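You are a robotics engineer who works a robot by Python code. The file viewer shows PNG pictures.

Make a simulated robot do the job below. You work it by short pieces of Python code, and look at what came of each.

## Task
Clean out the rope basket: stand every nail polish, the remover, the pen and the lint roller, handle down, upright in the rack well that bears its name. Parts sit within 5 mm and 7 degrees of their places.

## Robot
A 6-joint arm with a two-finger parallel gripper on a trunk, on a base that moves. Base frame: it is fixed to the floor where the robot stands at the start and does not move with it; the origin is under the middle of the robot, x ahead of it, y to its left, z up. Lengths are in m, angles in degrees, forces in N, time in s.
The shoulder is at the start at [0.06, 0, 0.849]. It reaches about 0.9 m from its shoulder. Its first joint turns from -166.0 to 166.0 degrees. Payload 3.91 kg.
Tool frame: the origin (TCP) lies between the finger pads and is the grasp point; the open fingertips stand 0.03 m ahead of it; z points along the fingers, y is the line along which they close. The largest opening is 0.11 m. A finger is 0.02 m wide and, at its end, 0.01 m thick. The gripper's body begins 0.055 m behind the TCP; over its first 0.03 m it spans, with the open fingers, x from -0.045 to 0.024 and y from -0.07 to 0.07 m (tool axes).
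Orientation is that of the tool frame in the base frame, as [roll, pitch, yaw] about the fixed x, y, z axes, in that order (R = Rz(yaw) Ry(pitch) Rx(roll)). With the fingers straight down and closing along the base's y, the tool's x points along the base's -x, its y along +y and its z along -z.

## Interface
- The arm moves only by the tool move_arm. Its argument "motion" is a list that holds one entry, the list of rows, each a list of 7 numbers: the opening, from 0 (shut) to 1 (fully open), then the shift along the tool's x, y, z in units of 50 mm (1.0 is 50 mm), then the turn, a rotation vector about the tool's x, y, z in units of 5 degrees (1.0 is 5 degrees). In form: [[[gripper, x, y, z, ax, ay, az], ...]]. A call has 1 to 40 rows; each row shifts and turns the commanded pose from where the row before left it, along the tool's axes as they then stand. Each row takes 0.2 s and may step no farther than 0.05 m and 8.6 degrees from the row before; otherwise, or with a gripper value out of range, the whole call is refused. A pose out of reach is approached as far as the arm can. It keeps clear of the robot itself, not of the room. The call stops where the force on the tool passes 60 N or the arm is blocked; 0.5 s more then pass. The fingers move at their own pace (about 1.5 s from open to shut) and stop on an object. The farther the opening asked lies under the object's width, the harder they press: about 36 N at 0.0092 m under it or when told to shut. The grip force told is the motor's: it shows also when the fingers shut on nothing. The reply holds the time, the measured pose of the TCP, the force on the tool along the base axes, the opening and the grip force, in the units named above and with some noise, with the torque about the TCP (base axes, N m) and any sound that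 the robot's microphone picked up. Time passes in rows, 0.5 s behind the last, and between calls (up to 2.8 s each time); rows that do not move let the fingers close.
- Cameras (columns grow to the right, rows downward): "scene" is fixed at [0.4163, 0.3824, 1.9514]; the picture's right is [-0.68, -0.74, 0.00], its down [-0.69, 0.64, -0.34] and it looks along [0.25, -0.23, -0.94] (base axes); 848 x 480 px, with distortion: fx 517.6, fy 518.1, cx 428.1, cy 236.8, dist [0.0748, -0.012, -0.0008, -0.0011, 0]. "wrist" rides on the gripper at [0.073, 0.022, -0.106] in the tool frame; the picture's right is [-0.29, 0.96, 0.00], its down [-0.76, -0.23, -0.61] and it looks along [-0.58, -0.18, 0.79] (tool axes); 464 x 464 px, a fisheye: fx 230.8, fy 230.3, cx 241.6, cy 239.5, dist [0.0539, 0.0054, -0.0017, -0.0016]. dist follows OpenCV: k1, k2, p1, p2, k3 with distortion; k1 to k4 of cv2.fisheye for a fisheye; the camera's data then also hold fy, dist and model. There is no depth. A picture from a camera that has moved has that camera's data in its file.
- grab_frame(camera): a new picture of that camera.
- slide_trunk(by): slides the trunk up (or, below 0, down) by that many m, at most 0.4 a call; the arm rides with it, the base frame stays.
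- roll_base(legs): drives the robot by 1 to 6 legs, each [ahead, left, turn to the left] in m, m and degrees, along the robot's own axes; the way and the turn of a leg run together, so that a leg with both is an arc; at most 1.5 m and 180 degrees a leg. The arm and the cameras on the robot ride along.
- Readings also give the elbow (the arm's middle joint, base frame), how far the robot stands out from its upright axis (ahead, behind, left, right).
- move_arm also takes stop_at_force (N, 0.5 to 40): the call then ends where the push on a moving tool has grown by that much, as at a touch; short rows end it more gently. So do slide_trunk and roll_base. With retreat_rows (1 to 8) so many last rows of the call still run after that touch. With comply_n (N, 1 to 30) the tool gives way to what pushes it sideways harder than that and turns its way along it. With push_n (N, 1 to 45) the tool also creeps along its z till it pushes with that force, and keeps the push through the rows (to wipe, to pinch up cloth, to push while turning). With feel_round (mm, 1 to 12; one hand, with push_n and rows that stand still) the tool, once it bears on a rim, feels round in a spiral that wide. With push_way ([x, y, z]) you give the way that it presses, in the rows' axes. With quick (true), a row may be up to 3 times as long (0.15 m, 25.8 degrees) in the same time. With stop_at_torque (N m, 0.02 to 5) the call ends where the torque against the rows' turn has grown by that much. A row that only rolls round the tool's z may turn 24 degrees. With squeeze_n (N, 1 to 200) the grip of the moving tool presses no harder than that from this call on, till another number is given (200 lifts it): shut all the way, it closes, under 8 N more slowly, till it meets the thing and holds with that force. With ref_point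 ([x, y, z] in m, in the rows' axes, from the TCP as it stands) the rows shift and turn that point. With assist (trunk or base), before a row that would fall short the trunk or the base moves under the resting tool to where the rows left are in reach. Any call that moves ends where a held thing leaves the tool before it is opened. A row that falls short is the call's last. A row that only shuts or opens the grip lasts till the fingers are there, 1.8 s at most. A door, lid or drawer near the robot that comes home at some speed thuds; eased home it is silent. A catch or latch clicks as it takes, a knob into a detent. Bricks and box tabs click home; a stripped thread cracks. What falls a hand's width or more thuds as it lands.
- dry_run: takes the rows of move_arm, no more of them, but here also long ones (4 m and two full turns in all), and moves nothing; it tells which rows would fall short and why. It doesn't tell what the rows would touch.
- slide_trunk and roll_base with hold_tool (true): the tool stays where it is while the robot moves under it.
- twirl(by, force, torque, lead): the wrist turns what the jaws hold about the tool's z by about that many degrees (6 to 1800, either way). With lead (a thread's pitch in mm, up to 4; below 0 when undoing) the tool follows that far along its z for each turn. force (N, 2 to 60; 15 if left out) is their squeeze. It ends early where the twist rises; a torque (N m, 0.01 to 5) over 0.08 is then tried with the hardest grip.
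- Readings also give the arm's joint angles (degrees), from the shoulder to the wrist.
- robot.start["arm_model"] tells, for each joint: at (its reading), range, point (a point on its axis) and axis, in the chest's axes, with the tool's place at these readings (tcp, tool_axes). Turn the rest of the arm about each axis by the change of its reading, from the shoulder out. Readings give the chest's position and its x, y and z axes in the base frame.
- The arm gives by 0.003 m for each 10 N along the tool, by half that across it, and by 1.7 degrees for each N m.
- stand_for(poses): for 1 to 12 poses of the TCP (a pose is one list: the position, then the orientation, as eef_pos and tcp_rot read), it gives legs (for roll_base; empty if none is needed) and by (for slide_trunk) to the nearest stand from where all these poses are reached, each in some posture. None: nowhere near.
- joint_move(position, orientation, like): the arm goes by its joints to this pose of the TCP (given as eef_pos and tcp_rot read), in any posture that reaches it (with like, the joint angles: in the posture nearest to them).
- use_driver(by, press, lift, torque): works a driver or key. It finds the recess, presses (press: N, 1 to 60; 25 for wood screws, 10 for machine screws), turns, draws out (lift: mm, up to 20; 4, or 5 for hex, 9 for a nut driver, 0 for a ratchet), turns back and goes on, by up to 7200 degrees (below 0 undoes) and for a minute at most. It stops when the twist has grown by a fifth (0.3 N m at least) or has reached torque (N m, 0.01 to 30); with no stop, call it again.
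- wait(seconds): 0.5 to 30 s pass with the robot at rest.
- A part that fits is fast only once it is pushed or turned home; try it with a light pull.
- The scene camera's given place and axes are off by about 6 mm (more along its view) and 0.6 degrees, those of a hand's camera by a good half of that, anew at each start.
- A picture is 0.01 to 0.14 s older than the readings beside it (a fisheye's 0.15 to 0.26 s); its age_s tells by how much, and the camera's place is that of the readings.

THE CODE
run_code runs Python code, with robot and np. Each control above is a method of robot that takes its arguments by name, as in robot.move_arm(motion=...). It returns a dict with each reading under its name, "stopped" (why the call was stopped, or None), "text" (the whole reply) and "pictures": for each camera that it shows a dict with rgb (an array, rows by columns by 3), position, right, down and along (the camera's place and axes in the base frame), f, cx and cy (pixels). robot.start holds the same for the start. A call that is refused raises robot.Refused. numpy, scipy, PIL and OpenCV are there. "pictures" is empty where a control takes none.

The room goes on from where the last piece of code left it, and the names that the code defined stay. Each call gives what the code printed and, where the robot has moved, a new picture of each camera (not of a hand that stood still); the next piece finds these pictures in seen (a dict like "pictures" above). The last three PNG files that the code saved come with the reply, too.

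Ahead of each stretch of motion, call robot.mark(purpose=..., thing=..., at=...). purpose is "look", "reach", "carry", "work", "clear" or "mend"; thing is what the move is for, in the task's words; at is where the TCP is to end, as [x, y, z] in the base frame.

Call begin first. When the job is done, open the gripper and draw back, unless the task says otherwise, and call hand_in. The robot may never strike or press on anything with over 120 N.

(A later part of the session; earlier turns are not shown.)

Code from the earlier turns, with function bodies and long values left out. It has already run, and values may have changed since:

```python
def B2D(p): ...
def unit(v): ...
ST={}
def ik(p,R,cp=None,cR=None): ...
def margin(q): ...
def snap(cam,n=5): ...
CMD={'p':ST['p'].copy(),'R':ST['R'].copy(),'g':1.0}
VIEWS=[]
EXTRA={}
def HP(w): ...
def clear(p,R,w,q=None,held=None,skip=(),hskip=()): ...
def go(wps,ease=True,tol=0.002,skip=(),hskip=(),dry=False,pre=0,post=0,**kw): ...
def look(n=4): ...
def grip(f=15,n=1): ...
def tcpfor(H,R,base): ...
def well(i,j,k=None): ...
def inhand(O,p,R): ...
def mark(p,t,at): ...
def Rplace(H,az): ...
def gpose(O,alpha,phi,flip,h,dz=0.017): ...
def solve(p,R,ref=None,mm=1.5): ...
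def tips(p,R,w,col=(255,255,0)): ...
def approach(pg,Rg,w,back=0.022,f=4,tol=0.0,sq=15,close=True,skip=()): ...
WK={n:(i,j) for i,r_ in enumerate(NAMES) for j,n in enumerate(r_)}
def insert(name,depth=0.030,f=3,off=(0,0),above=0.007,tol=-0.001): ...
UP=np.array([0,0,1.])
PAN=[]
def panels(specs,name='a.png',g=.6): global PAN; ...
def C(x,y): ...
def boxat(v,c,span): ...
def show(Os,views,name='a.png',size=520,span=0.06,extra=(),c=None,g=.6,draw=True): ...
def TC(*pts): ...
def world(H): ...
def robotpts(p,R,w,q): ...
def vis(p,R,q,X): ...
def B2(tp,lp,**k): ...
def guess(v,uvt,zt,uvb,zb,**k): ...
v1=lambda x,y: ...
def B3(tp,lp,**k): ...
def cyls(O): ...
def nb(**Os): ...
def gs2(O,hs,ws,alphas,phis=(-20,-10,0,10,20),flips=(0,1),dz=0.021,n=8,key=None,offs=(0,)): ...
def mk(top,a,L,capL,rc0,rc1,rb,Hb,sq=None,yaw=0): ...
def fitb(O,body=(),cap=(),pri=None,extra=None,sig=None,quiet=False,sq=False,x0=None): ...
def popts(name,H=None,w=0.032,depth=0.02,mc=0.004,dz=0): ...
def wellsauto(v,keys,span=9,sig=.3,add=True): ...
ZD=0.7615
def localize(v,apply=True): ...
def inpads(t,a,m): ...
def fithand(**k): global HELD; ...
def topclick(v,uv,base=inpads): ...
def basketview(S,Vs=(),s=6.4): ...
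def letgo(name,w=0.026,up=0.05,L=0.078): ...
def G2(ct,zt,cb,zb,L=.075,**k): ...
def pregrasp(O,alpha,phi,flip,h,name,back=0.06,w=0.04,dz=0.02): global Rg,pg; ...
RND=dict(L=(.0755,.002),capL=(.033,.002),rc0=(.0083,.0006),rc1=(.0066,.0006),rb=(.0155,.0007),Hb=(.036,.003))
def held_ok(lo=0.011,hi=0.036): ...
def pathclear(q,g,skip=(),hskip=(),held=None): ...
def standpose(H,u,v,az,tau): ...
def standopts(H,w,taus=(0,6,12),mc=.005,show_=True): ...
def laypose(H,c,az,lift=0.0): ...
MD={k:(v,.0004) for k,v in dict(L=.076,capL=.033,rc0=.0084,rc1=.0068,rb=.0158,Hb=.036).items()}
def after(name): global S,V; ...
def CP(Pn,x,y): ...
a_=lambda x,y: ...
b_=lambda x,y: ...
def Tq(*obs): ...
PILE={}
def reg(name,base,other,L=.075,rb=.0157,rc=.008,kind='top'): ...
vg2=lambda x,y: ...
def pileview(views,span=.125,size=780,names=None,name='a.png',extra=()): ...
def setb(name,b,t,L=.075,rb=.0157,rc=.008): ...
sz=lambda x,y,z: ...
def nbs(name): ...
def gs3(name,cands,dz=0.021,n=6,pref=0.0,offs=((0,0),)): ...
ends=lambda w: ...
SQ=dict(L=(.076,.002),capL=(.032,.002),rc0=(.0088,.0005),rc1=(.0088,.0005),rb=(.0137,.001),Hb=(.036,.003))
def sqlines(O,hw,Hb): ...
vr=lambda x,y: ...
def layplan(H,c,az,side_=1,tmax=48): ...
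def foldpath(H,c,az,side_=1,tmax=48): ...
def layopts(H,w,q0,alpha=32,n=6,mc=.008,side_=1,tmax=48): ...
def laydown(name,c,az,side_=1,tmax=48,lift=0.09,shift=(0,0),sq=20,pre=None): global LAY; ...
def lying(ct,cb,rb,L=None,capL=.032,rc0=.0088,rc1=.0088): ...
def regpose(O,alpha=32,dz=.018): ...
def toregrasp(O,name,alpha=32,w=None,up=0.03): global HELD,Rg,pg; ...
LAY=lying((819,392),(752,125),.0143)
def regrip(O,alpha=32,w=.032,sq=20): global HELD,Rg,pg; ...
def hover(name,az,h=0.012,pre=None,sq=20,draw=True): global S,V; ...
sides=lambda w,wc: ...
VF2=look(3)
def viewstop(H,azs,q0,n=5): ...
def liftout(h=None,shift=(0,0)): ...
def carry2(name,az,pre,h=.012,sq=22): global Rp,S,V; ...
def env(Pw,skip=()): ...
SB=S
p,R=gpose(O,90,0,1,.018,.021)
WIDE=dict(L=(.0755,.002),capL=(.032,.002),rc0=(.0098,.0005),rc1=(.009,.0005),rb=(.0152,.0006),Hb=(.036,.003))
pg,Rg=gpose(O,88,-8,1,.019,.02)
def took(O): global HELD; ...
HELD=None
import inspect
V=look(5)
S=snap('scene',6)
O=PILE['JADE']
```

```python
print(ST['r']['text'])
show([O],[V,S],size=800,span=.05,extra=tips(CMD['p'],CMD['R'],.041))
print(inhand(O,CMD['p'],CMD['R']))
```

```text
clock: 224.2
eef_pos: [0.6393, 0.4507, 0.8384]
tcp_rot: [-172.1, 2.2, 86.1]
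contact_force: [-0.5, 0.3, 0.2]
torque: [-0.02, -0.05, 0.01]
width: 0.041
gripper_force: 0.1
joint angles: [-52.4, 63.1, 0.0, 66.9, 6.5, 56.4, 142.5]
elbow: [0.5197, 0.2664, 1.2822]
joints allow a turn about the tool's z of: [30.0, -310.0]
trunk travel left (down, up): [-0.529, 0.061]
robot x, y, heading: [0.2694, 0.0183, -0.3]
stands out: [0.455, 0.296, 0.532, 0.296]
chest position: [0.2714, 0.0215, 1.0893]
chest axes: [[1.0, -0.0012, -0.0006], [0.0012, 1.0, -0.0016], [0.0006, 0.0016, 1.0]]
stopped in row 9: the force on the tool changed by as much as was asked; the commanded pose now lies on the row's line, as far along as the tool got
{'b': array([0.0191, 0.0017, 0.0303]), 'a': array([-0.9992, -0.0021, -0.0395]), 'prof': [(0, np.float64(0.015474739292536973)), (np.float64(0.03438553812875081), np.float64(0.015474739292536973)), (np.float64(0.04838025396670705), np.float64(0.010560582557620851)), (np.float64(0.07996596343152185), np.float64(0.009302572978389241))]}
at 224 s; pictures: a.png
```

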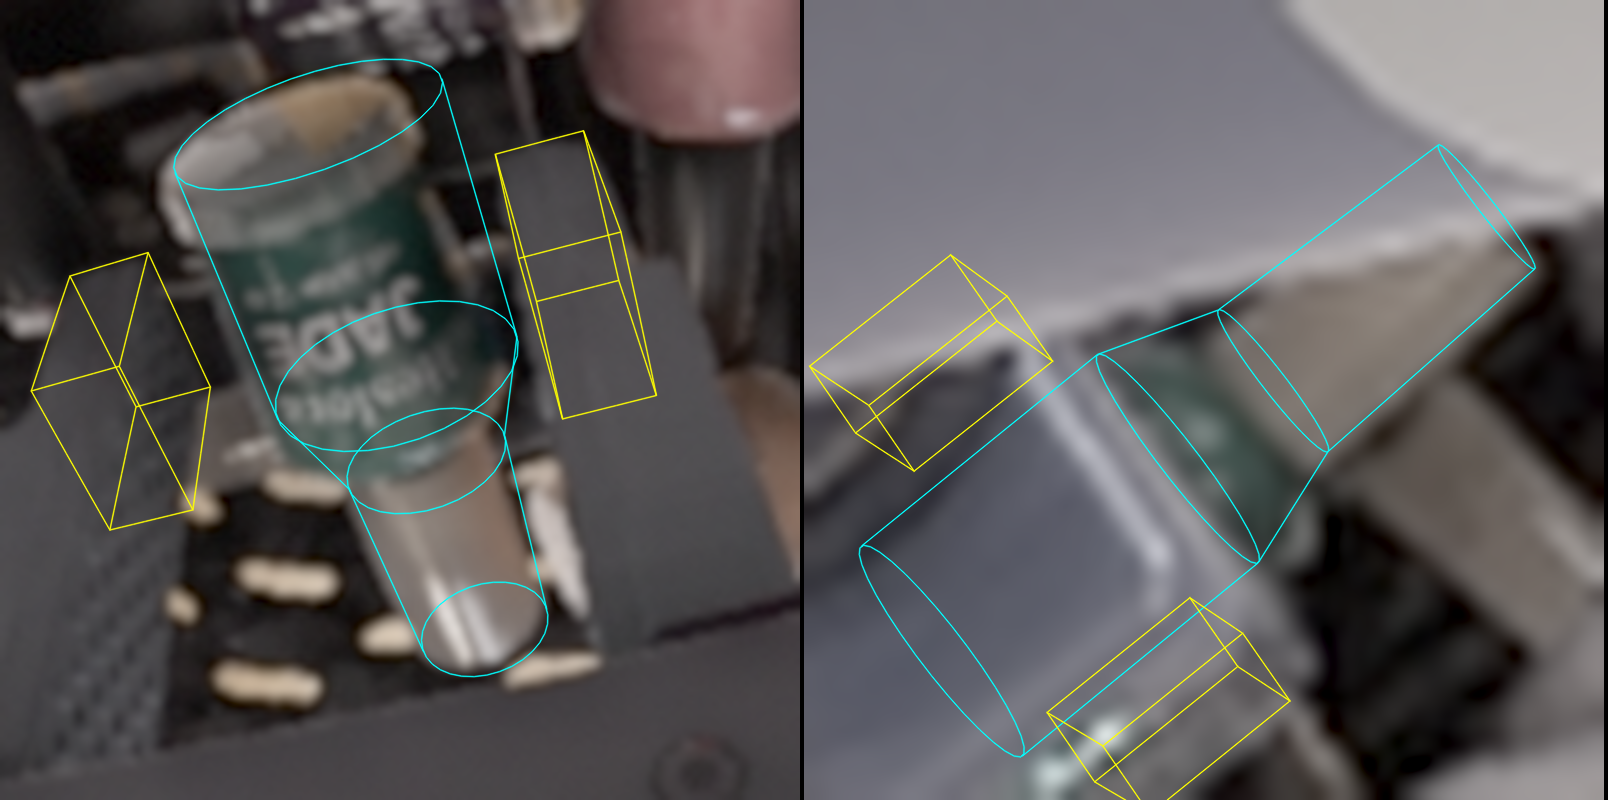

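```python
print(RND,WIDE,SQ,MD)
for k,P in PILE.items(): print(k,B2D(P['b']),B2D(P['b']+P['a']*P['prof'][-1][0]))
pileview([V],span=.09,size=1000,extra=tips(CMD['p'],CMD['R'],.041))
nbs('JADE')
for d in(0,.004,.008,.012):
    for w in(.041,.037):
        print(d,w,clear(CMD['p']+CMD['R'][:,2]*d,CMD['R'],w))
EXTRA.clear()
```

```text
{'L': (0.0755, 0.002), 'capL': (0.033, 0.002), 'rc0': (0.0083, 0.0006), 'rc1': (0.0066, 0.0006), 'rb': (0.0155, 0.0007), 'Hb': (0.036, 0.003)} {'L': (0.0755, 0.002), 'capL': (0.032, 0.002), 'rc0': (0.0098, 0.0005), 'rc1': (0.009, 0.0005), 'rb': (0.0152, 0.0006), 'Hb': (0.036, 0.003)} {'L': (0.076, 0.002), 'capL': (0.032, 0.002), 'rc0': (0.0088, 0.0005), 'rc1': (0.0088, 0.0005), 'rb': (0.0137, 0.001), 'Hb': (0.036, 0.003)} {'L': (0.076, 0.0004), 'capL': (0.033, 0.0004), 'rc0': (0.0084, 0.0004), 'rc1': (0.0068, 0.0004), 'rb': (0.0158, 0.0004), 'Hb': (0.036, 0.0004)}
NUDE [0.5901 0.487  0.825 ] [0.648  0.4932 0.7777]
BERRY [0.6464 0.6456 0.852 ] [0.6491 0.5835 0.8101]
BROWN [0.6349 0.6807 0.8149] [0.6214 0.6044 0.8343]
LILAC [0.589  0.6445 0.824 ] [0.64   0.6586 0.7709]
GARNET [0.5845 0.654  0.783 ] [0.5098 0.6471 0.783 ]
DARK [0.5295 0.6222 0.783 ] [0.6041 0.6306 0.783 ]
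RUST [0.5247 0.6116 0.815 ] [0.5241 0.537  0.8075]
JADE [0.5641 0.5555 0.8075] [0.5705 0.476  0.8137]
PLUM [0.5932 0.5698 0.783 ] [0.5183 0.5662 0.783 ]
BLUSH [0.612  0.5769 0.785 ] [0.6152 0.5021 0.7806]
CHERRY [0.6091 0.5869 0.783 ] [0.6091 0.6619 0.783 ]
SLATE [0.648  0.5426 0.785 ] [0.6315 0.6155 0.7904]
CORAL [0.652 0.626 0.783] [0.5799 0.6163 0.8013]
DARK2 [0.5386 0.5241 0.783 ] [0.5406 0.599  0.783 ]
TOP [0.6012 0.5105 0.783 ] [0.5285 0.492  0.783 ]
0 0.041 (0.005939864344594936, 'n_RUST', 'finger')
0 0.037 (0.007538298066521472, 'n_RUST', 'finger')
0.004 0.041 (0.0038089059926577256, 'n_RUST', 'finger')
0.004 0.037 (0.0056062940442825554, 'n_RUST', 'finger')
0.008 0.041 (0.002467197131701177, 'n_RUST', 'finger')
0.008 0.037 (0.004416869274981605, 'n_RUST', 'finger')
0.012 0.041 (0.0013456093267003215, 'n_DARK2', 'finger')
0.012 0.037 (0.0010639578988613204, 'n_DARK2', 'finger')
at 224 s; pictures: a.png
```

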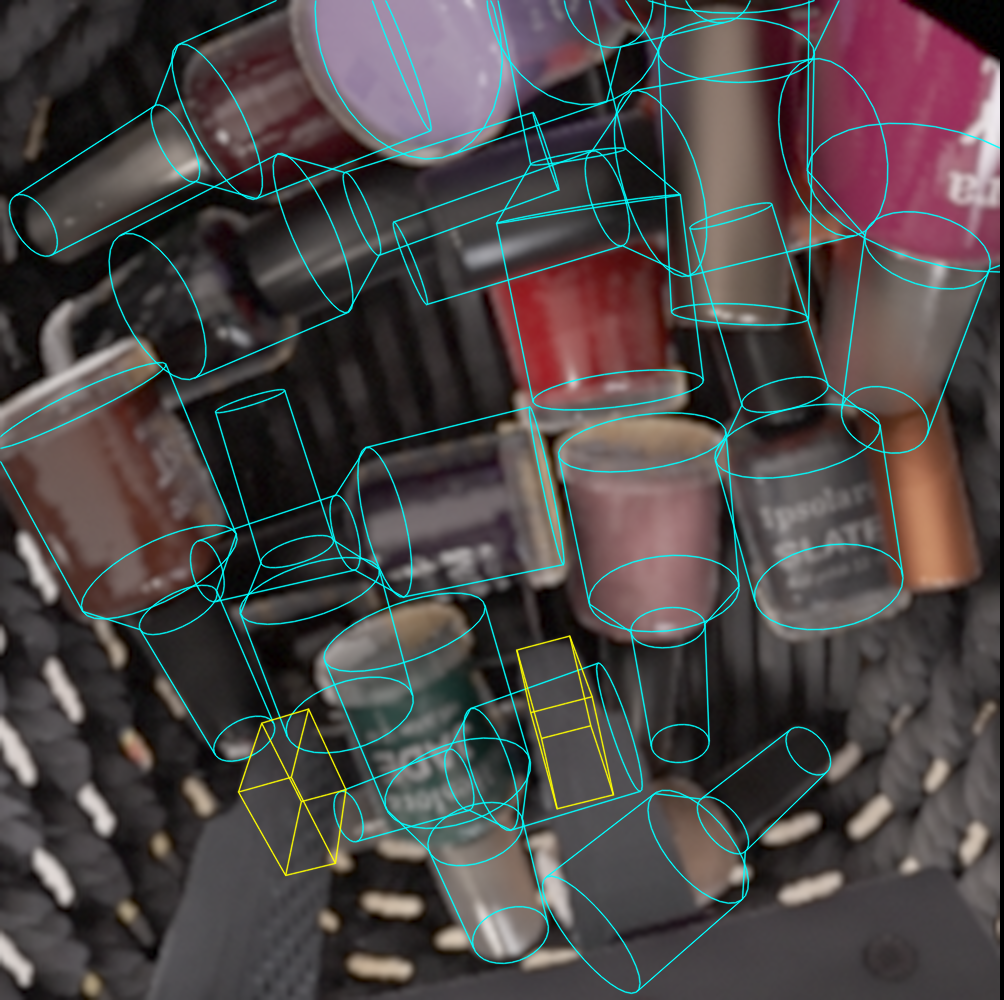

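```python
show([O],[V,S],size=800,span=.05,draw=False)
for d in(0,.008):
    Pn,lab=HP(.041);X=Pn[:,:3]@CMD['R'].T+CMD['p']+CMD['R'][:,2]*d
    print({k:(round(float((dd-Pn[:,3]).min()),4),str(lab[(dd-Pn[:,3]).argmin()])) for k,dd in env(X,()).items() if (dd-Pn[:,3]).min()<.03})
```

```text
{'basket': (0.0186, 'body')}
{'basket': (0.0133, 'body')}
at 224 s; pictures: a.png
```

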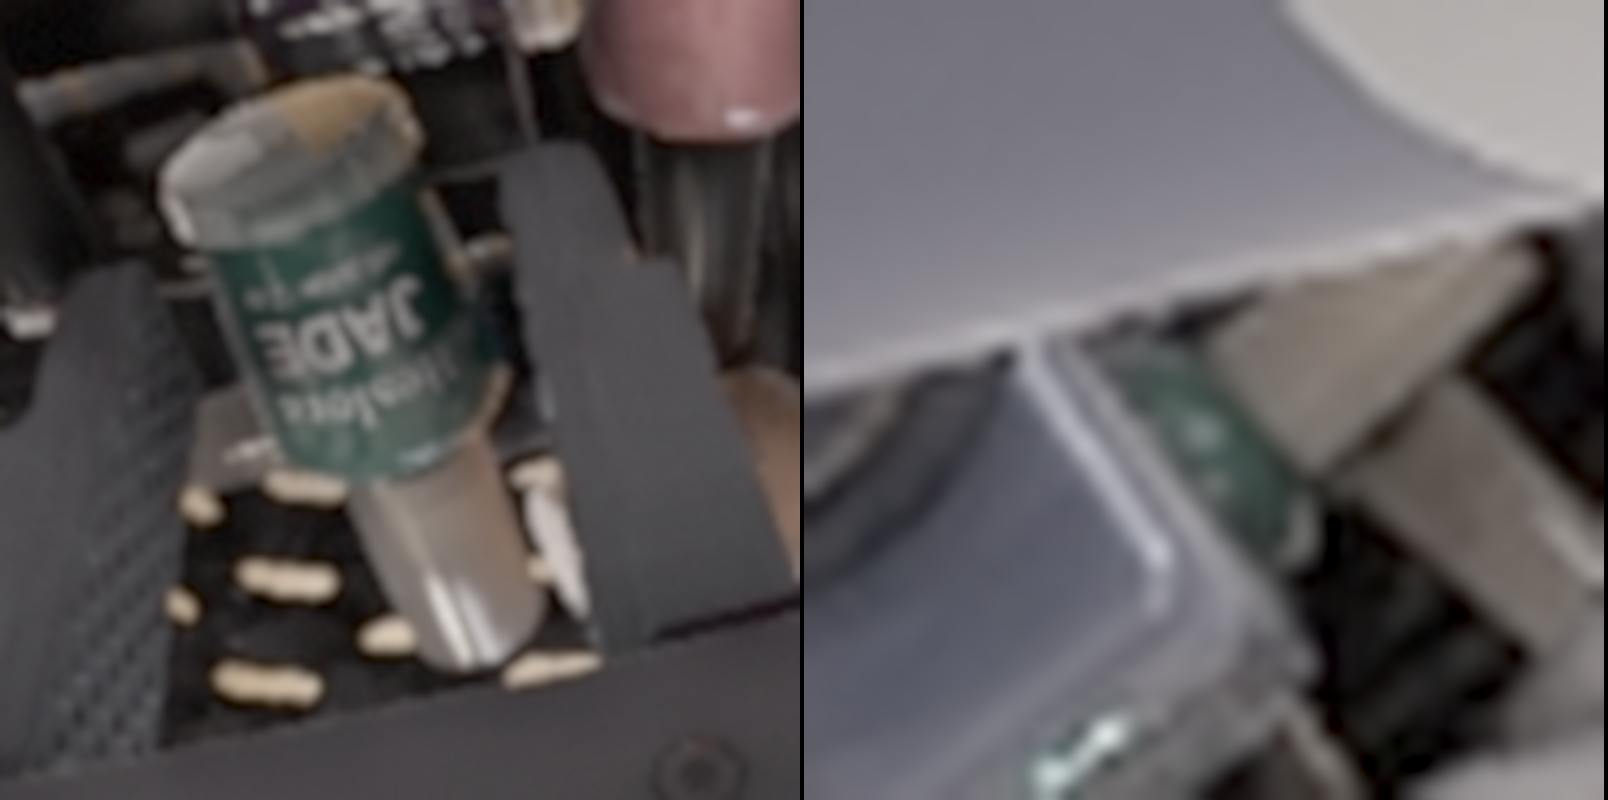

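```python
O2=fitb(O,body=[(162,190),(200,270),(240,365),(275,445),(250,100),(340,74),(420,130),(455,225),(505,370),(1320,540)],cap=[(352,510),(395,615),(470,670),(545,600),(505,465),(1330,478),(1430,375),(1535,275),(1215,335)],pri=WIDE)
print(inhand(O2,CMD['p'],CMD['R']))
show([O2],[V,S],size=800,span=.05,extra=tips(CMD['p'],CMD['R'],.041))
```

```text
top [0.5701 0.4773 0.8142] base [0.5593 0.5533 0.8024] +- [0.7 0.6 2. ] az/el [-82.   9.] {'L': np.float64(77.7), 'capL': np.float64(33.2), 'rc0': np.float64(10.5), 'rc1': np.float64(9.8), 'rb': np.float64(15.2), 'Hb': np.float64(39.6)} res [-0.1 -0.5  0.3  0.7  0.6 -0.2 -0.4 -0.2  0.3  0.2 -0.6  0.9  0.1  0.2  1.2  0.6 -0.2  0.7  0.6]
{'b': array([ 0.0176, -0.0025,  0.0361]), 'a': array([-0.9914,  0.0481, -0.1214]), 'prof': [(0, np.float64(0.015229652693535064)), (np.float64(0.0396211224561904), np.float64(0.015229652693535064)), (np.float64(0.044495550854558856), np.float64(0.010477348322262388)), (np.float64(0.07771875680446554), np.float64(0.00978932630199515))]}
at 224 s; pictures: a.png
```

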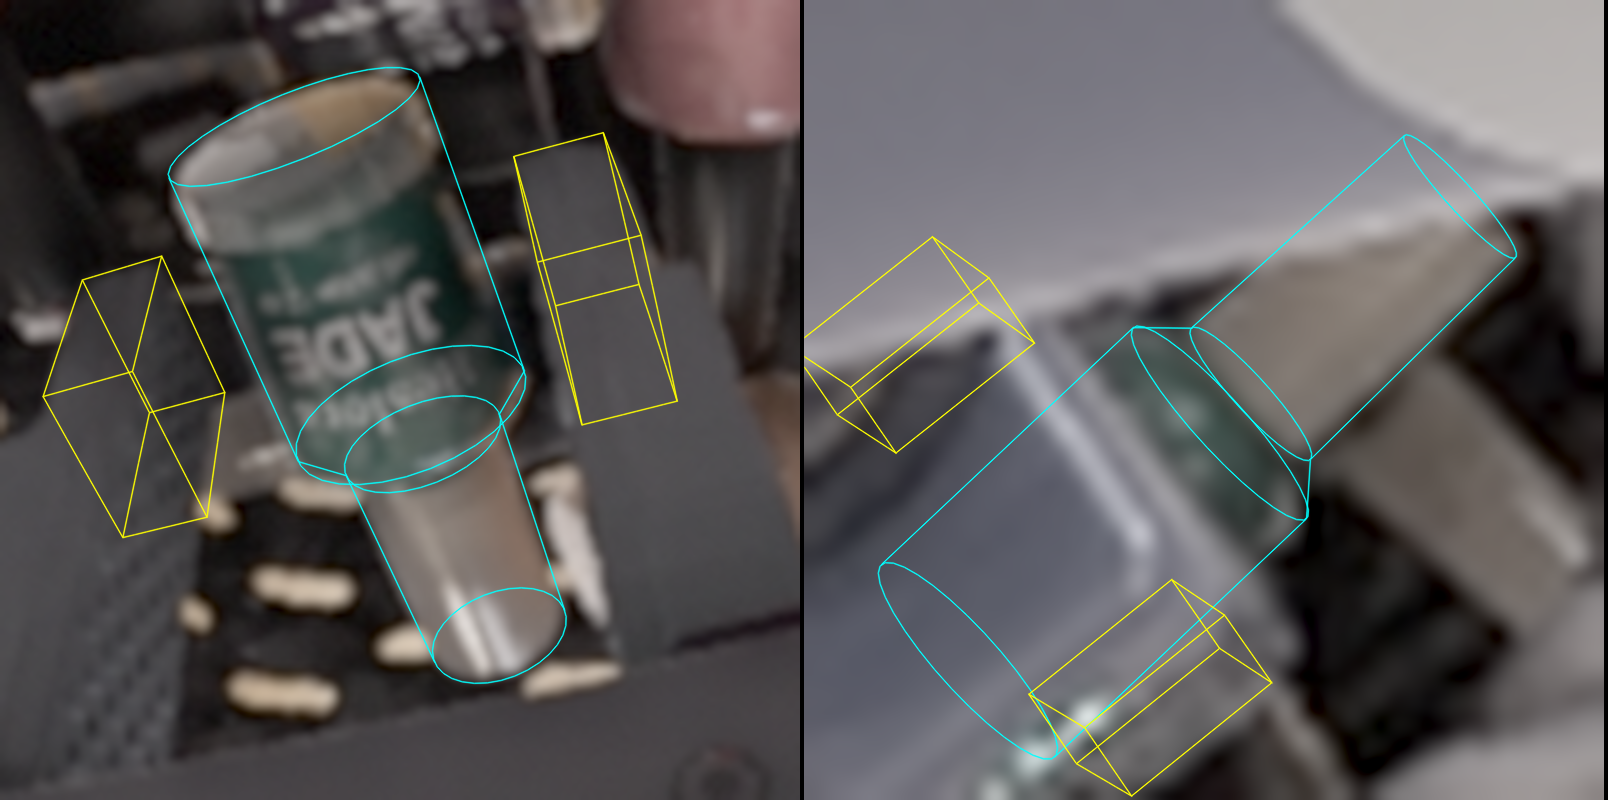

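```python
O=O2;PILE['JADE']=O
Rg=CMD['R'].copy();pg=CMD['p']+Rg@np.array([-.001,-.0012,.012]);mark('reach','JADE nail polish',pg)
r=go([dict(p=pg,v=.005)],tol=0,stop_at_force=4);left=(pg-CMD['p'])@Rg[:,2];print(left,r['stopped'],r['contact_force'])
if left<.004:
    grip(20);print(took(O),HELD['b'],HELD['a'])
V=look(5);S=snap('scene',6);show([O],[V,S],size=700,span=.05,extra=tips(CMD['p'],CMD['R'],ST['w']))
```

```text
rows 4 clear 0.0101 basket body row 4 jmargin 30
t226 D[0.565  0.5361 0.8272] err[-0.3  0.1  0.5] w0.0410 gf0 F[-0.4, 0.3, -0.1] T[-0.02, -0.01, -0.02] q[-53  64  67   7  55 143]
0.00015158033140178366 None [-0.4, 0.3, -0.1]
t227 D[0.5652 0.536  0.8276] err[ 0.  -0.2  0.7] w0.0306 gf17 F[-0.1, 0.1, 0.5] T[-0.01, -0.03, 0.02] q[-53  64  67   6  55 143] mean force: [0.31, -0.05, -0.01]
True [0.0186 0.     0.0244] [-0.9926  0.     -0.1211]
at 227 s; pictures: scene, wrist, a.png
```

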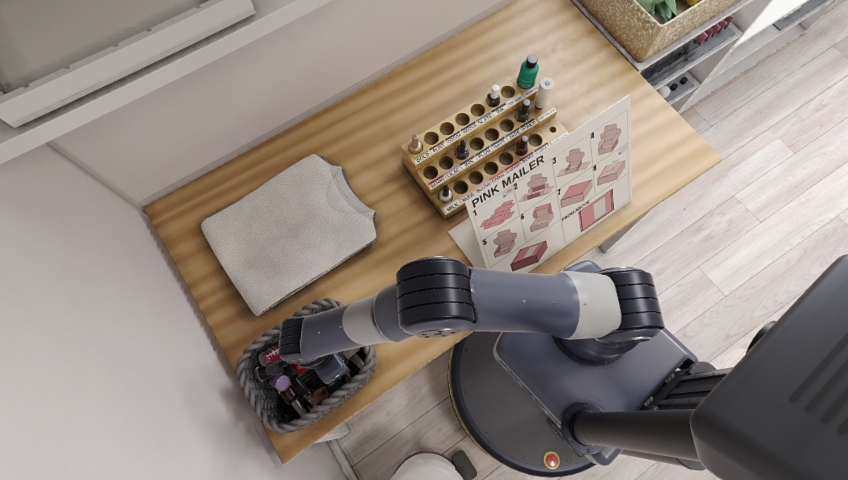

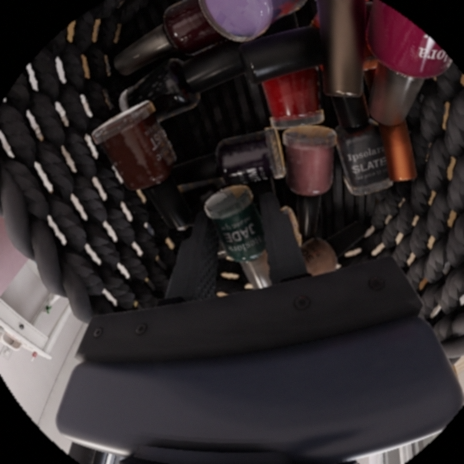

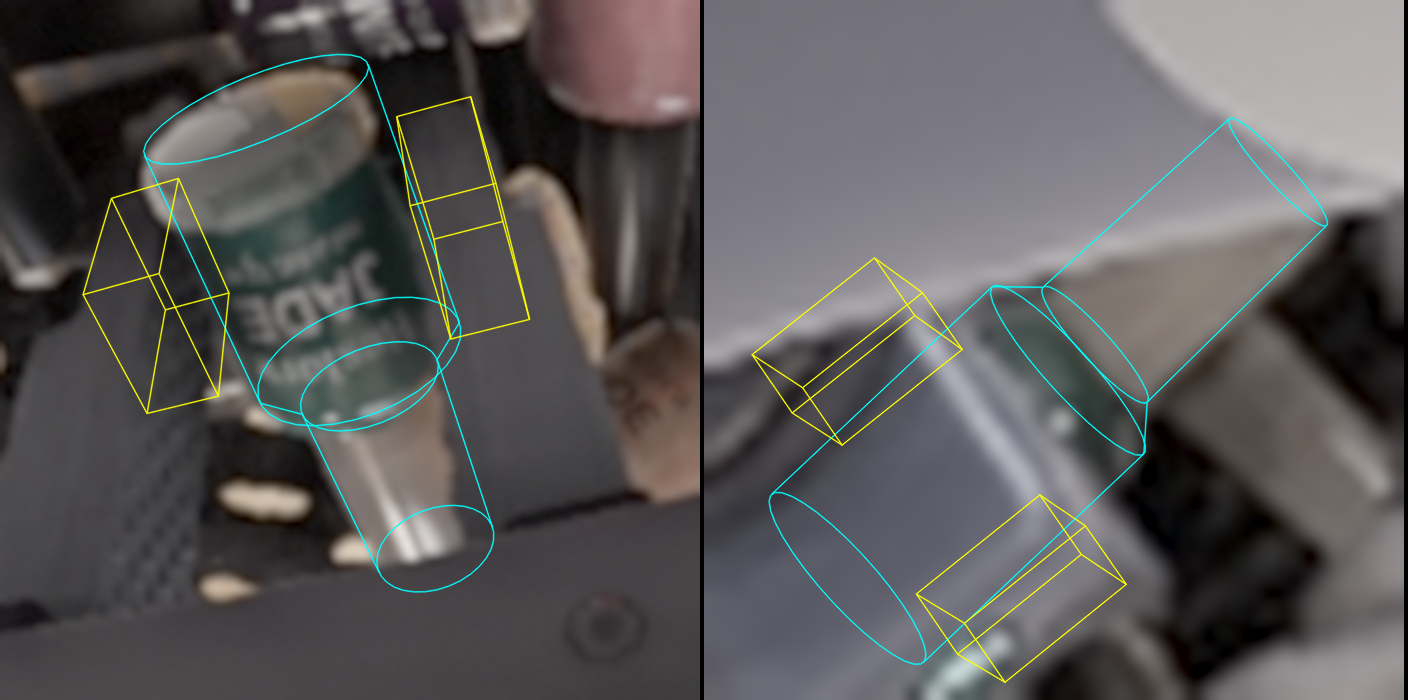

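```python
HELD['b'][2]+=.001
PILE.pop('JADE')
r=laydown('JADE nail polish',(.57,.34),-25,lift=None,shift=(0,.012))
V=look(5);S=snap('scene',6);show([world(HELD)],[V,S],size=700,span=.06)
```

```text
rows 17 clear 0.0146 basket held row 5 jmargin 28
t230 D[0.5359 0.3554 0.8164] err[-0.5 -0.3 -1.3] w0.0302 gf18 F[-0.1, -0.3, -0.7] T[0.02, 0.04, 0.01] q[-42  51 107  16  25  61]
  rows 7 clear 0.0038 desk finger row 7 jmargin 45
t232 D[0.5357 0.3557 0.7973] err[ -0.4   0.1 -20. ] w0.0302 gf17 F[-0.1, -0.4, -0.4] T[-0.01, -0.01, 0.02] q[-42  54 106  17  23  59] STOP: stopped in row 7: the force on the tool changed by as much as was asked; the commanded pose now lies on the row's line, as far along as the tool got
  above plan by -0.0024
at 232 s; pictures: scene, wrist, a.png
```

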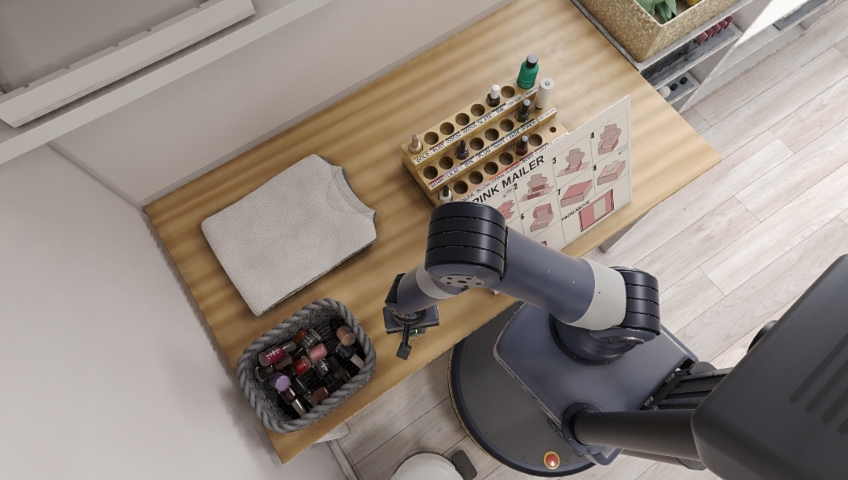

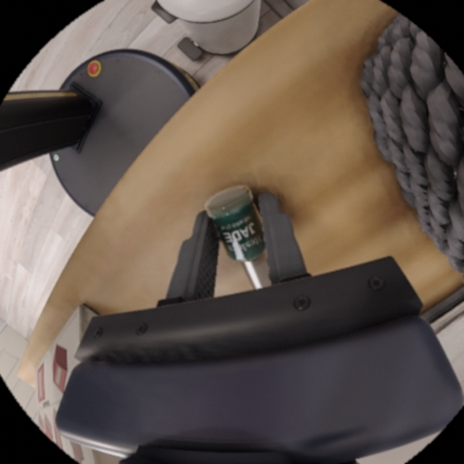

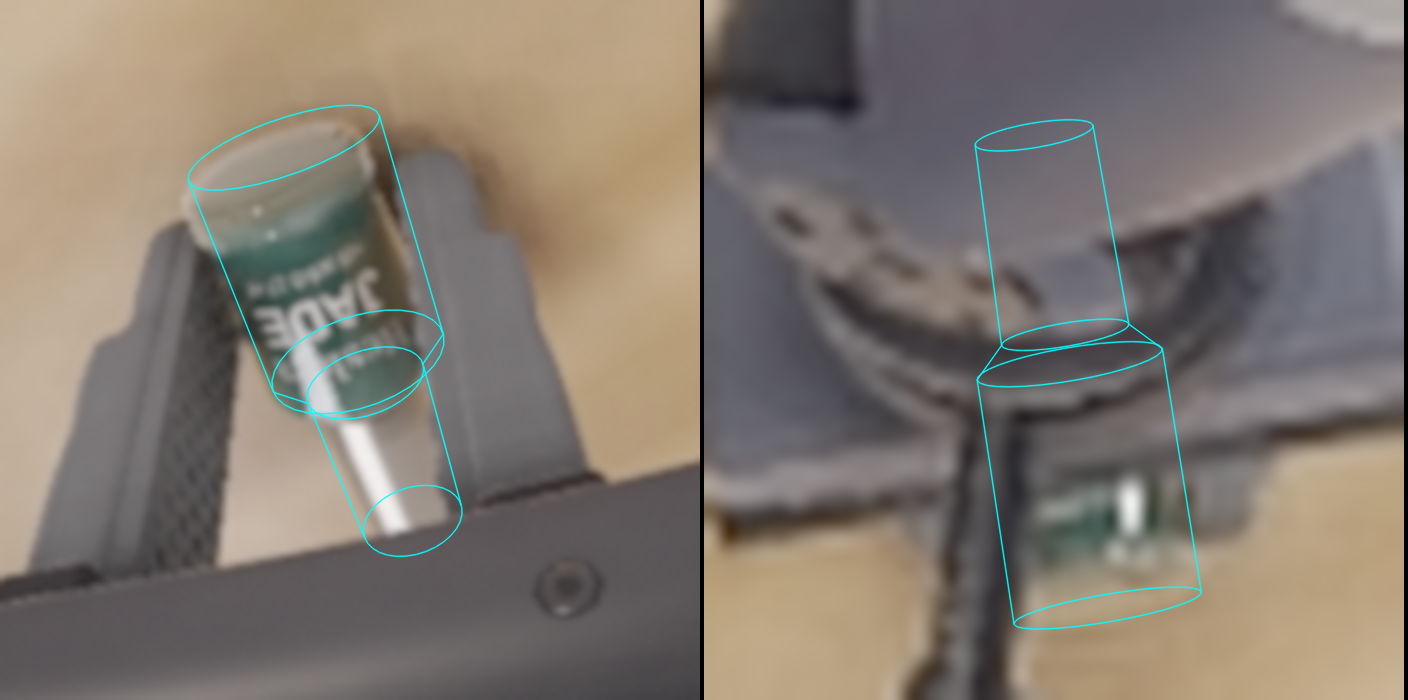

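```python
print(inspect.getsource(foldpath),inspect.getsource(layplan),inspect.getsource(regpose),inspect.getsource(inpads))
LAY['b']=LAY['b']+LAY['a']*.002
r=toregrasp(LAY,'JADE nail polish',w=.04)
V=look(5);S=snap('scene',6);show([LAY],[V,S],size=700,span=.06)
```

```text
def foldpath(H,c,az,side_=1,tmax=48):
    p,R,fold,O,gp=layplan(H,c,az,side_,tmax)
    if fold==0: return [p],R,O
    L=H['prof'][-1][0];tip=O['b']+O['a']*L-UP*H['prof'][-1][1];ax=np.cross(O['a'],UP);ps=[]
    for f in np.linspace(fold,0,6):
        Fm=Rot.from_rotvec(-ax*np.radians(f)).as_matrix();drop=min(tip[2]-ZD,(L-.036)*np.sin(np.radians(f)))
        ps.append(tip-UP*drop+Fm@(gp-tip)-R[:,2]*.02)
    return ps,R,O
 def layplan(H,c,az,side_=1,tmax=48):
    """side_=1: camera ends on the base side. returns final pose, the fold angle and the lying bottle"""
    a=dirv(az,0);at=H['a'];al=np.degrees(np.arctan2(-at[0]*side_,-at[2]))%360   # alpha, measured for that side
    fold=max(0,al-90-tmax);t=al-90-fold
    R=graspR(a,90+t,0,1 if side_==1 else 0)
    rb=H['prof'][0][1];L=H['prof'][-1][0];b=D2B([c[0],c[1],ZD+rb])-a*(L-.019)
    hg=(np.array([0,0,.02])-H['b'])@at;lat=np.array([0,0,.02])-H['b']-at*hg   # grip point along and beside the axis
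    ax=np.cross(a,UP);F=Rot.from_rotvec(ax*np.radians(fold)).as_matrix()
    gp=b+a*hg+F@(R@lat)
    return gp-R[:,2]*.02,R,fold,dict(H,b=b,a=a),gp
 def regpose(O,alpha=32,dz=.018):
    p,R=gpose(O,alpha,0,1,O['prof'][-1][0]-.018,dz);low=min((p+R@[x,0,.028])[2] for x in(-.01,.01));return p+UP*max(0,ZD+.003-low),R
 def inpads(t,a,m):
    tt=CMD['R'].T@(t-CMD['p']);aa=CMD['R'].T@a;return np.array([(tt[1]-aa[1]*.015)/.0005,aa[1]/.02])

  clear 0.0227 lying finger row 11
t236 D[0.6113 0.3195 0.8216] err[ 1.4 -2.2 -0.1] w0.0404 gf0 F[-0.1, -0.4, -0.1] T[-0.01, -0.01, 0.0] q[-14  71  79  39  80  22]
at 236 s; pictures: scene, wrist, a.png
```

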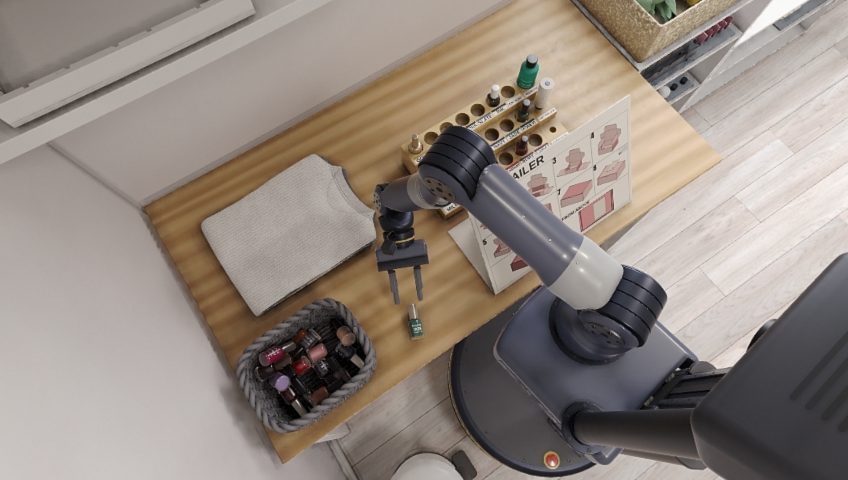

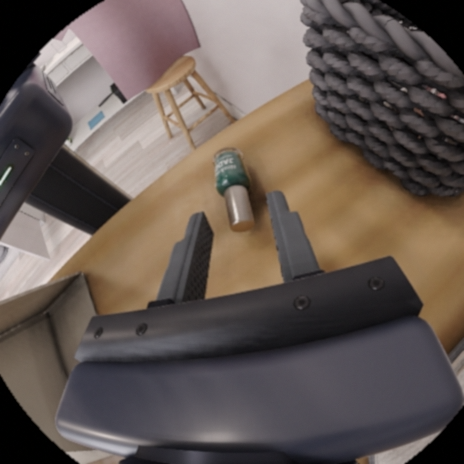

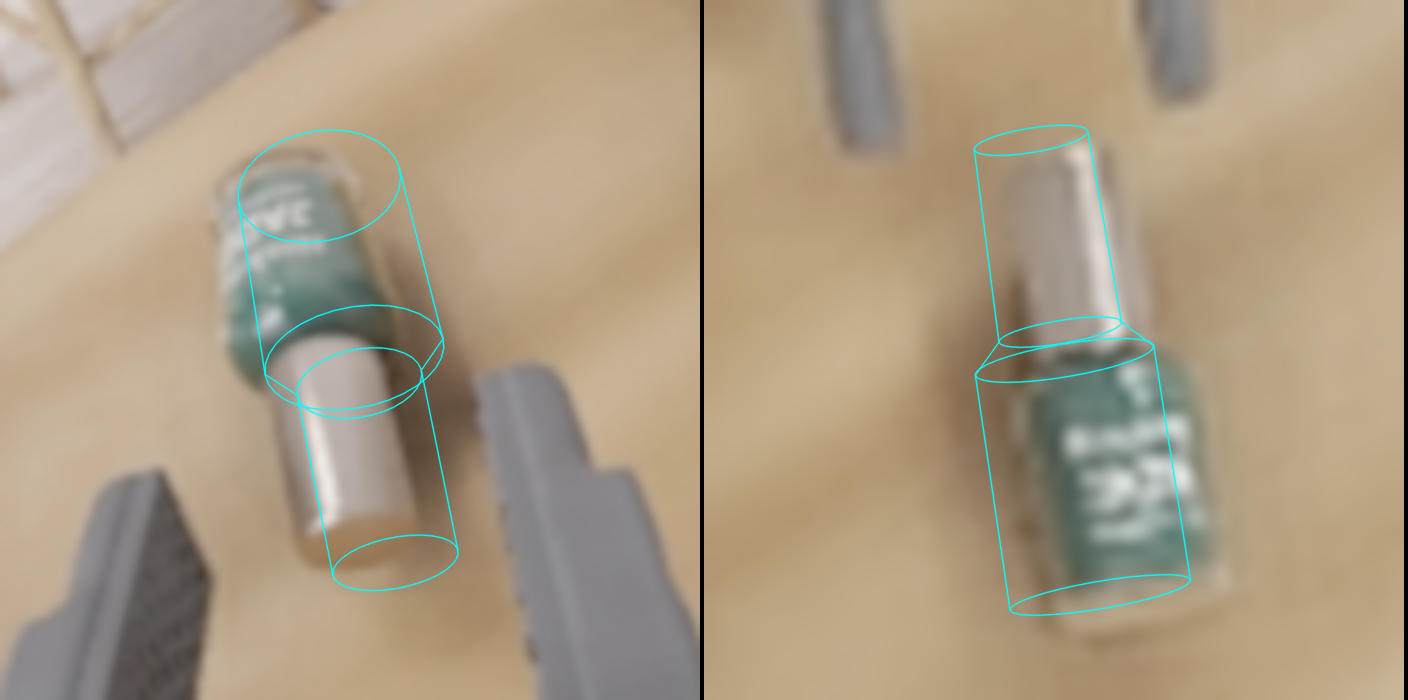

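```python
onD=lambda t,a,m:np.array([(t[2]-a[2]*(m['L']-.018)-ZD-m['rb'])/.0007,a[2]/.02])
O=lying((1052,155),(1145,618),.0153,L=.076,rc0=.0103,rc1=.0098)
O=fitb(O,body=[(212,215),(222,340),(280,150),(355,180),(392,310),(1015,400),(1050,600),(1200,370),(1232,580),(1140,628)],cap=[(268,400),(298,545),(355,570),(416,510),(385,365),(1005,190),(1022,310),(1112,155),(1148,300),(1055,150)],pri=dict(WIDE,rc0=(.0103,.0005),rc1=(.0098,.0005)),extra=onD)
JD=O
r=regrip(O);print(HELD['b'],HELD['a']);o=popts('JADE',w=.03)
```

```text
lying [0.5848 0.3295 0.7768] [-22.   0.] L 0.0797
  top [0.5827 0.329  0.776 ] base [0.5132 0.3583 0.7757] +- [0.9 0.7 0.9] az/el [-23.   0.] {'L': np.float64(75.4), 'capL': np.float64(32.2), 'rc0': np.float64(10.3), 'rc1': np.float64(9.8), 'rb': np.float64(14.9), 'Hb': np.float64(38.0)} res [-2.   1.5 -2.4 -1.2 -1.2  0.7  1.   1.8  0.1  2.4 -0.5  0.1 -0.  -0.7  0.3  0.6  1.3 -0.8 -0.3  0.9]
  rows 7 clear 0.0038 desk finger row 7 jmargin 35
t239 D[0.5805 0.3312 0.7889] err[0.5 1.1 1. ] w0.0318 gf0 F[-0.1, 0.2, 1.0] T[0.0, 0.03, 0.0] q[-17  75  80  41  76  19]
t240 D[0.5802 0.3316 0.7889] err[0.1 1.1 0.7] w0.0184 gf18 F[0.0, -0.6, 0.5] T[-0.02, -0.03, -0.02] q[-17  75  80  41  76  19] mean force: [-0.13, -0.07, 0.01]
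[0.0276 0.     0.0681] [-0.5273  0.     -0.8497]
JADE -170:5(FOREST-finger)/v30 -160:5(INK-finger)/v25 -150:4(INK-finger)/v21 -140:5(rack-finger)/v18 -60:5(rack-finger)/v-18 -50:6(rack-finger)/v-26 -40:7(rack-finger)/v-18 -30:7(FOREST-finger)/v-3
at 240 s; pictures: scene, wrist
```

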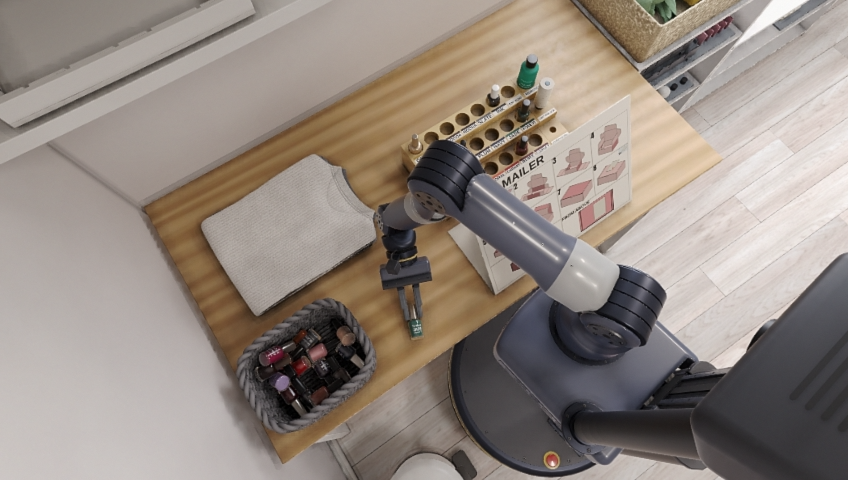

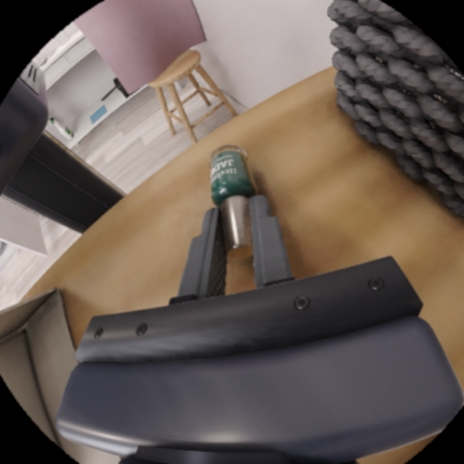

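```python
def qopts(name,azs,H=None):
    H=HELD if H is None else H;wl=well(*WK[name])
    for az in azs:
        R=Rplace(H,az);p=tcpfor(H,R,wl-[0,0,.02])
        try:
            q=solve(p,R);print(az,np.round(q),'m%.0f'%margin(q),'%.4f %s %s'%clear(p,R,.028,q),'%.4f %s %s'%clear(p+UP*.04,R,.028,solve(p+UP*.04,R)))
        except Exception as e: print(az,'no ik')
qopts('JADE',[180,-175,-170,-165,-160,-150,-50,-40,-35,-30])
```

```text
180 [ 25.  75.  39.  -9.  97. 165.] m7 0.0048 FOREST finger 0.0139 FOREST finger
-175 [ 24.  74.  40. -11.  95. 161.] m11 0.0054 FOREST finger 0.0144 FOREST finger
-170 [ 23.  74.  42. -13.  94. 158.] m14 0.0062 FOREST finger 0.0152 FOREST finger
-165 [ 22.  73.  44. -15.  92. 154.] m18 0.0060 INK finger 0.0161 FOREST finger
-160 [ 21.  72.  46. -17.  90. 151.] m21 0.0049 INK finger 0.0168 FOREST finger
-150 [ 20.  70.  50. -20.  85. 145.] m27 0.0048 INK finger 0.0175 FOREST finger
-50 [ 20.  51.  96. -69.  20. 101.] m56 0.0061 rack finger 0.0209 FOREST finger
-40 [ 23.  50.  98. -77.  13.  99.] m54 0.0074 rack finger 0.0189 FOREST finger
-35 [ 24.  49.  99. -82.  10.  98.] m53 0.0082 rack finger 0.0181 FOREST finger
-30 [ 26.  49.  99. -88.   7.  98.] m53 0.0079 FOREST finger 0.0159 card wrist
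at 240 s; pictures: none, as the robot has not moved
```

```python
r=hover('JADE',-48)
```

```text
rows 21 clear 0.0116 rack held row 20 jmargin 36
t244 D[ 0.8089 -0.1065  0.9047] err[-0.2 -1.3 -0.3] w0.0184 gf18 F[0.7, 0.5, -0.3] T[-0.01, 0.0, 0.01] q[ 21  46  96 -59  21  88]
  localize 5 wells, shift [-0.8 -0.5  0.1] [ 0.06  0.04 -0.24] rms 0.07
at 244 s; pictures: scene, wrist, a.png
```

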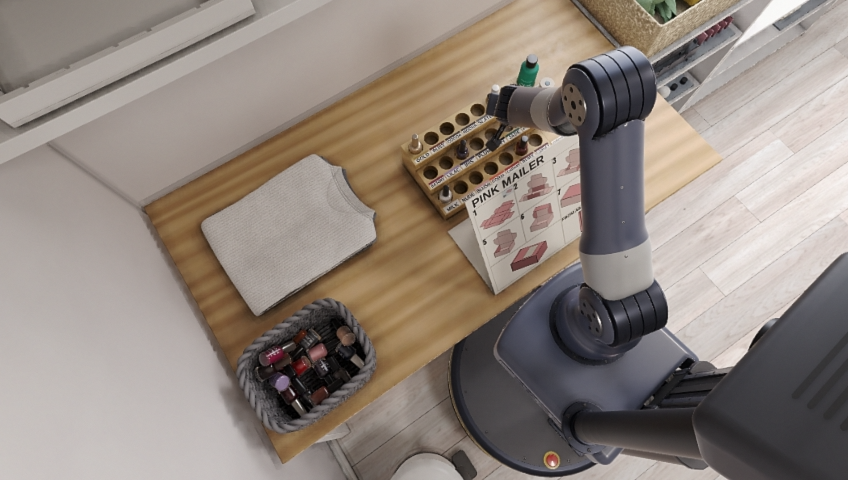

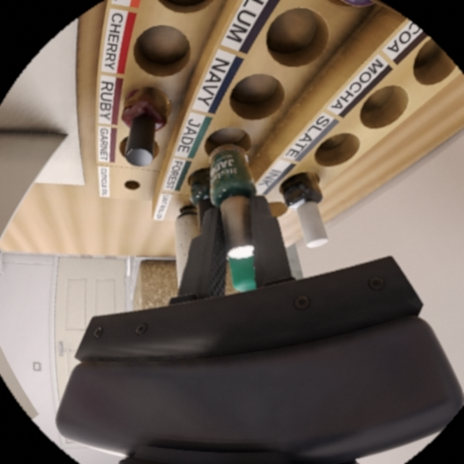

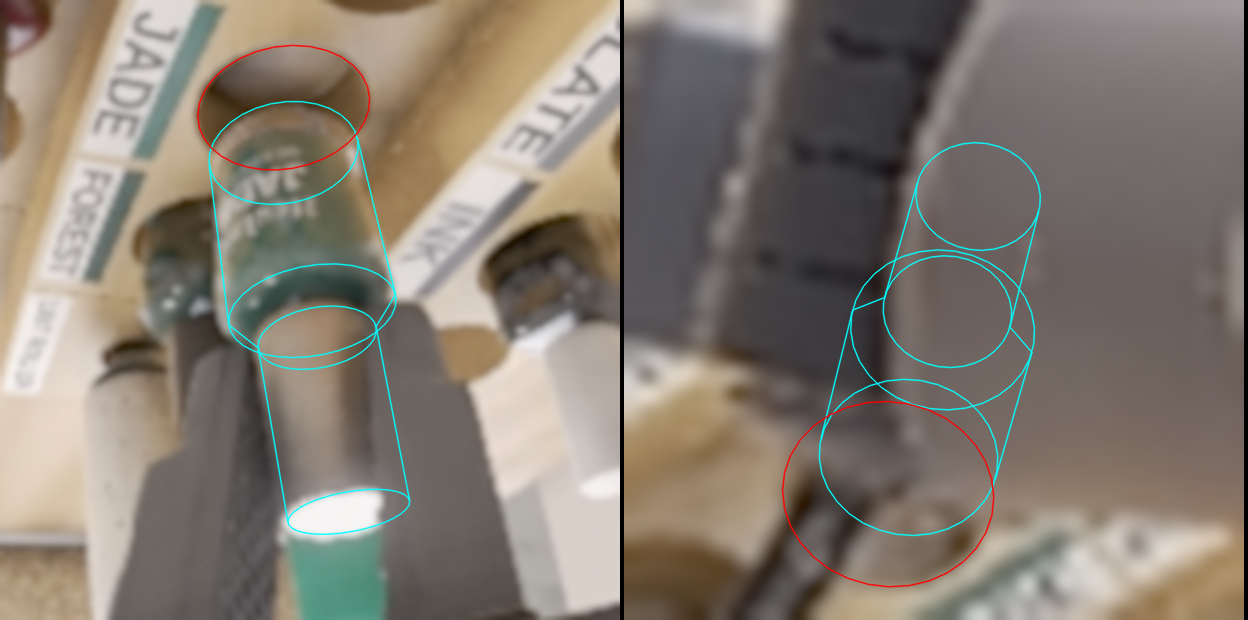

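```python
d=insert('JADE',tol=-.004);after('JADE');SB=S;PB=[PAN[0]]
```

```text
rows 11 clear 0.0068 rack finger row 10 jmargin 55
t247 D[ 0.8099 -0.1051  0.8748] err[  2.1   1.1 -30.1] w0.0184 gf17 F[0.0, 0.0, -0.5] T[-0.02, 0.02, 0.0] q[ 21  50  96 -70  19 100] STOP: stopped in row 9: the force on the tool changed by as much as was asked; the commanded pose now lies on the row's line, as far along as the tool got
  base rel. well [ 0.0011 -0.0002 -0.0181]
at 247 s; pictures: scene, wrist, a.png
```

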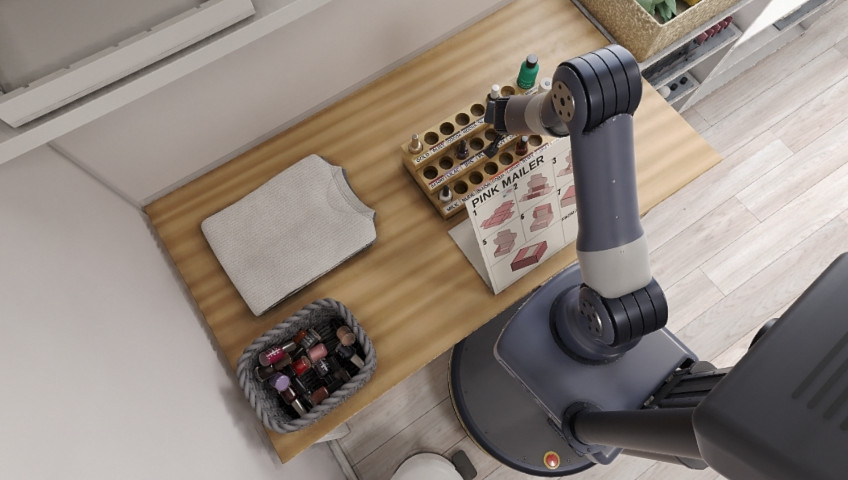

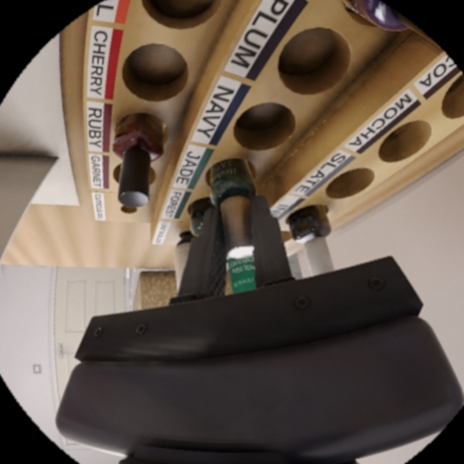

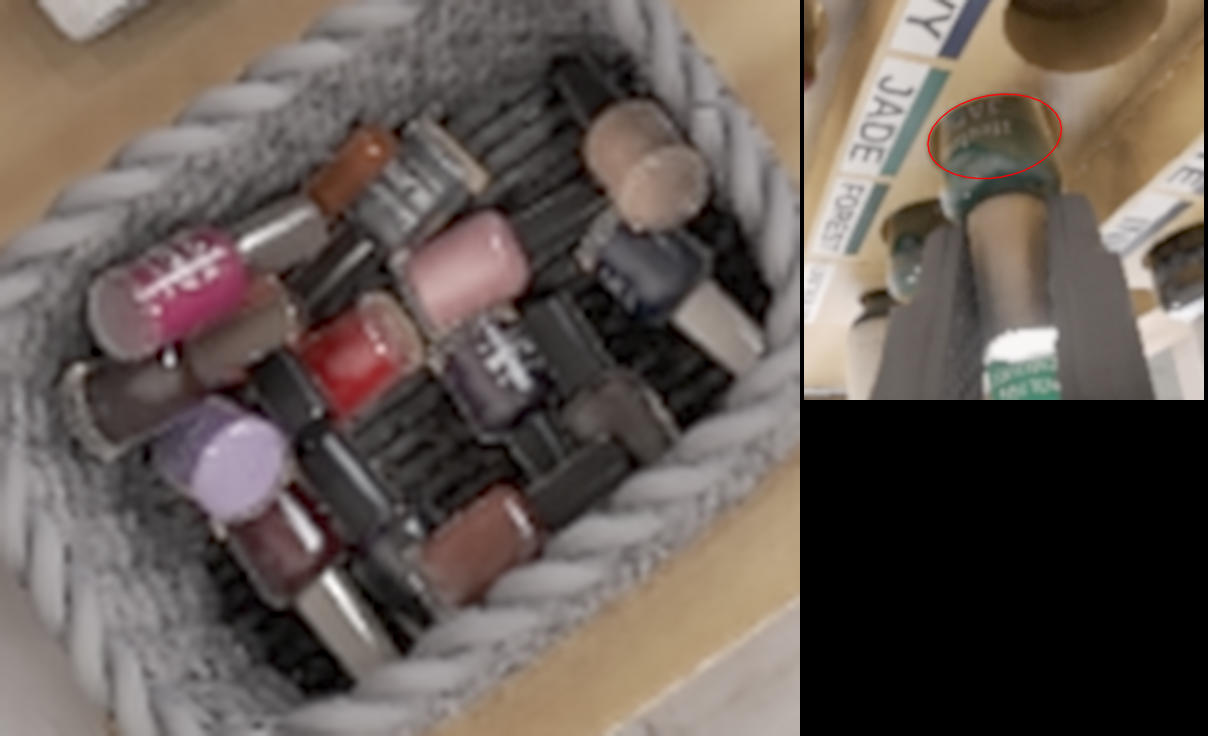

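```python
PILE['NAVY']=PILE.pop('TOP')
VB=VIEWS[-6];print(B2D(VB['tp']),len(VIEWS))
for i in range(-8,0): print(i,B2D(VIEWS[i]['tp']))
pileview([SB],size=1100)
```

```text
[0.5679 0.5375 0.8384] 52
-8 [ 0.8065 -0.1425  0.8778]
-7 [0.563  0.5415 0.8899]
-6 [0.5679 0.5375 0.8384]
-5 [0.5651 0.5357 0.8269]
-4 [0.5357 0.3555 0.7972]
-3 [0.6102 0.3205 0.8216]
-2 [ 0.8079 -0.1064  0.9049]
-1 [ 0.8097 -0.1054  0.8747]
at 247 s; pictures: a.png
```

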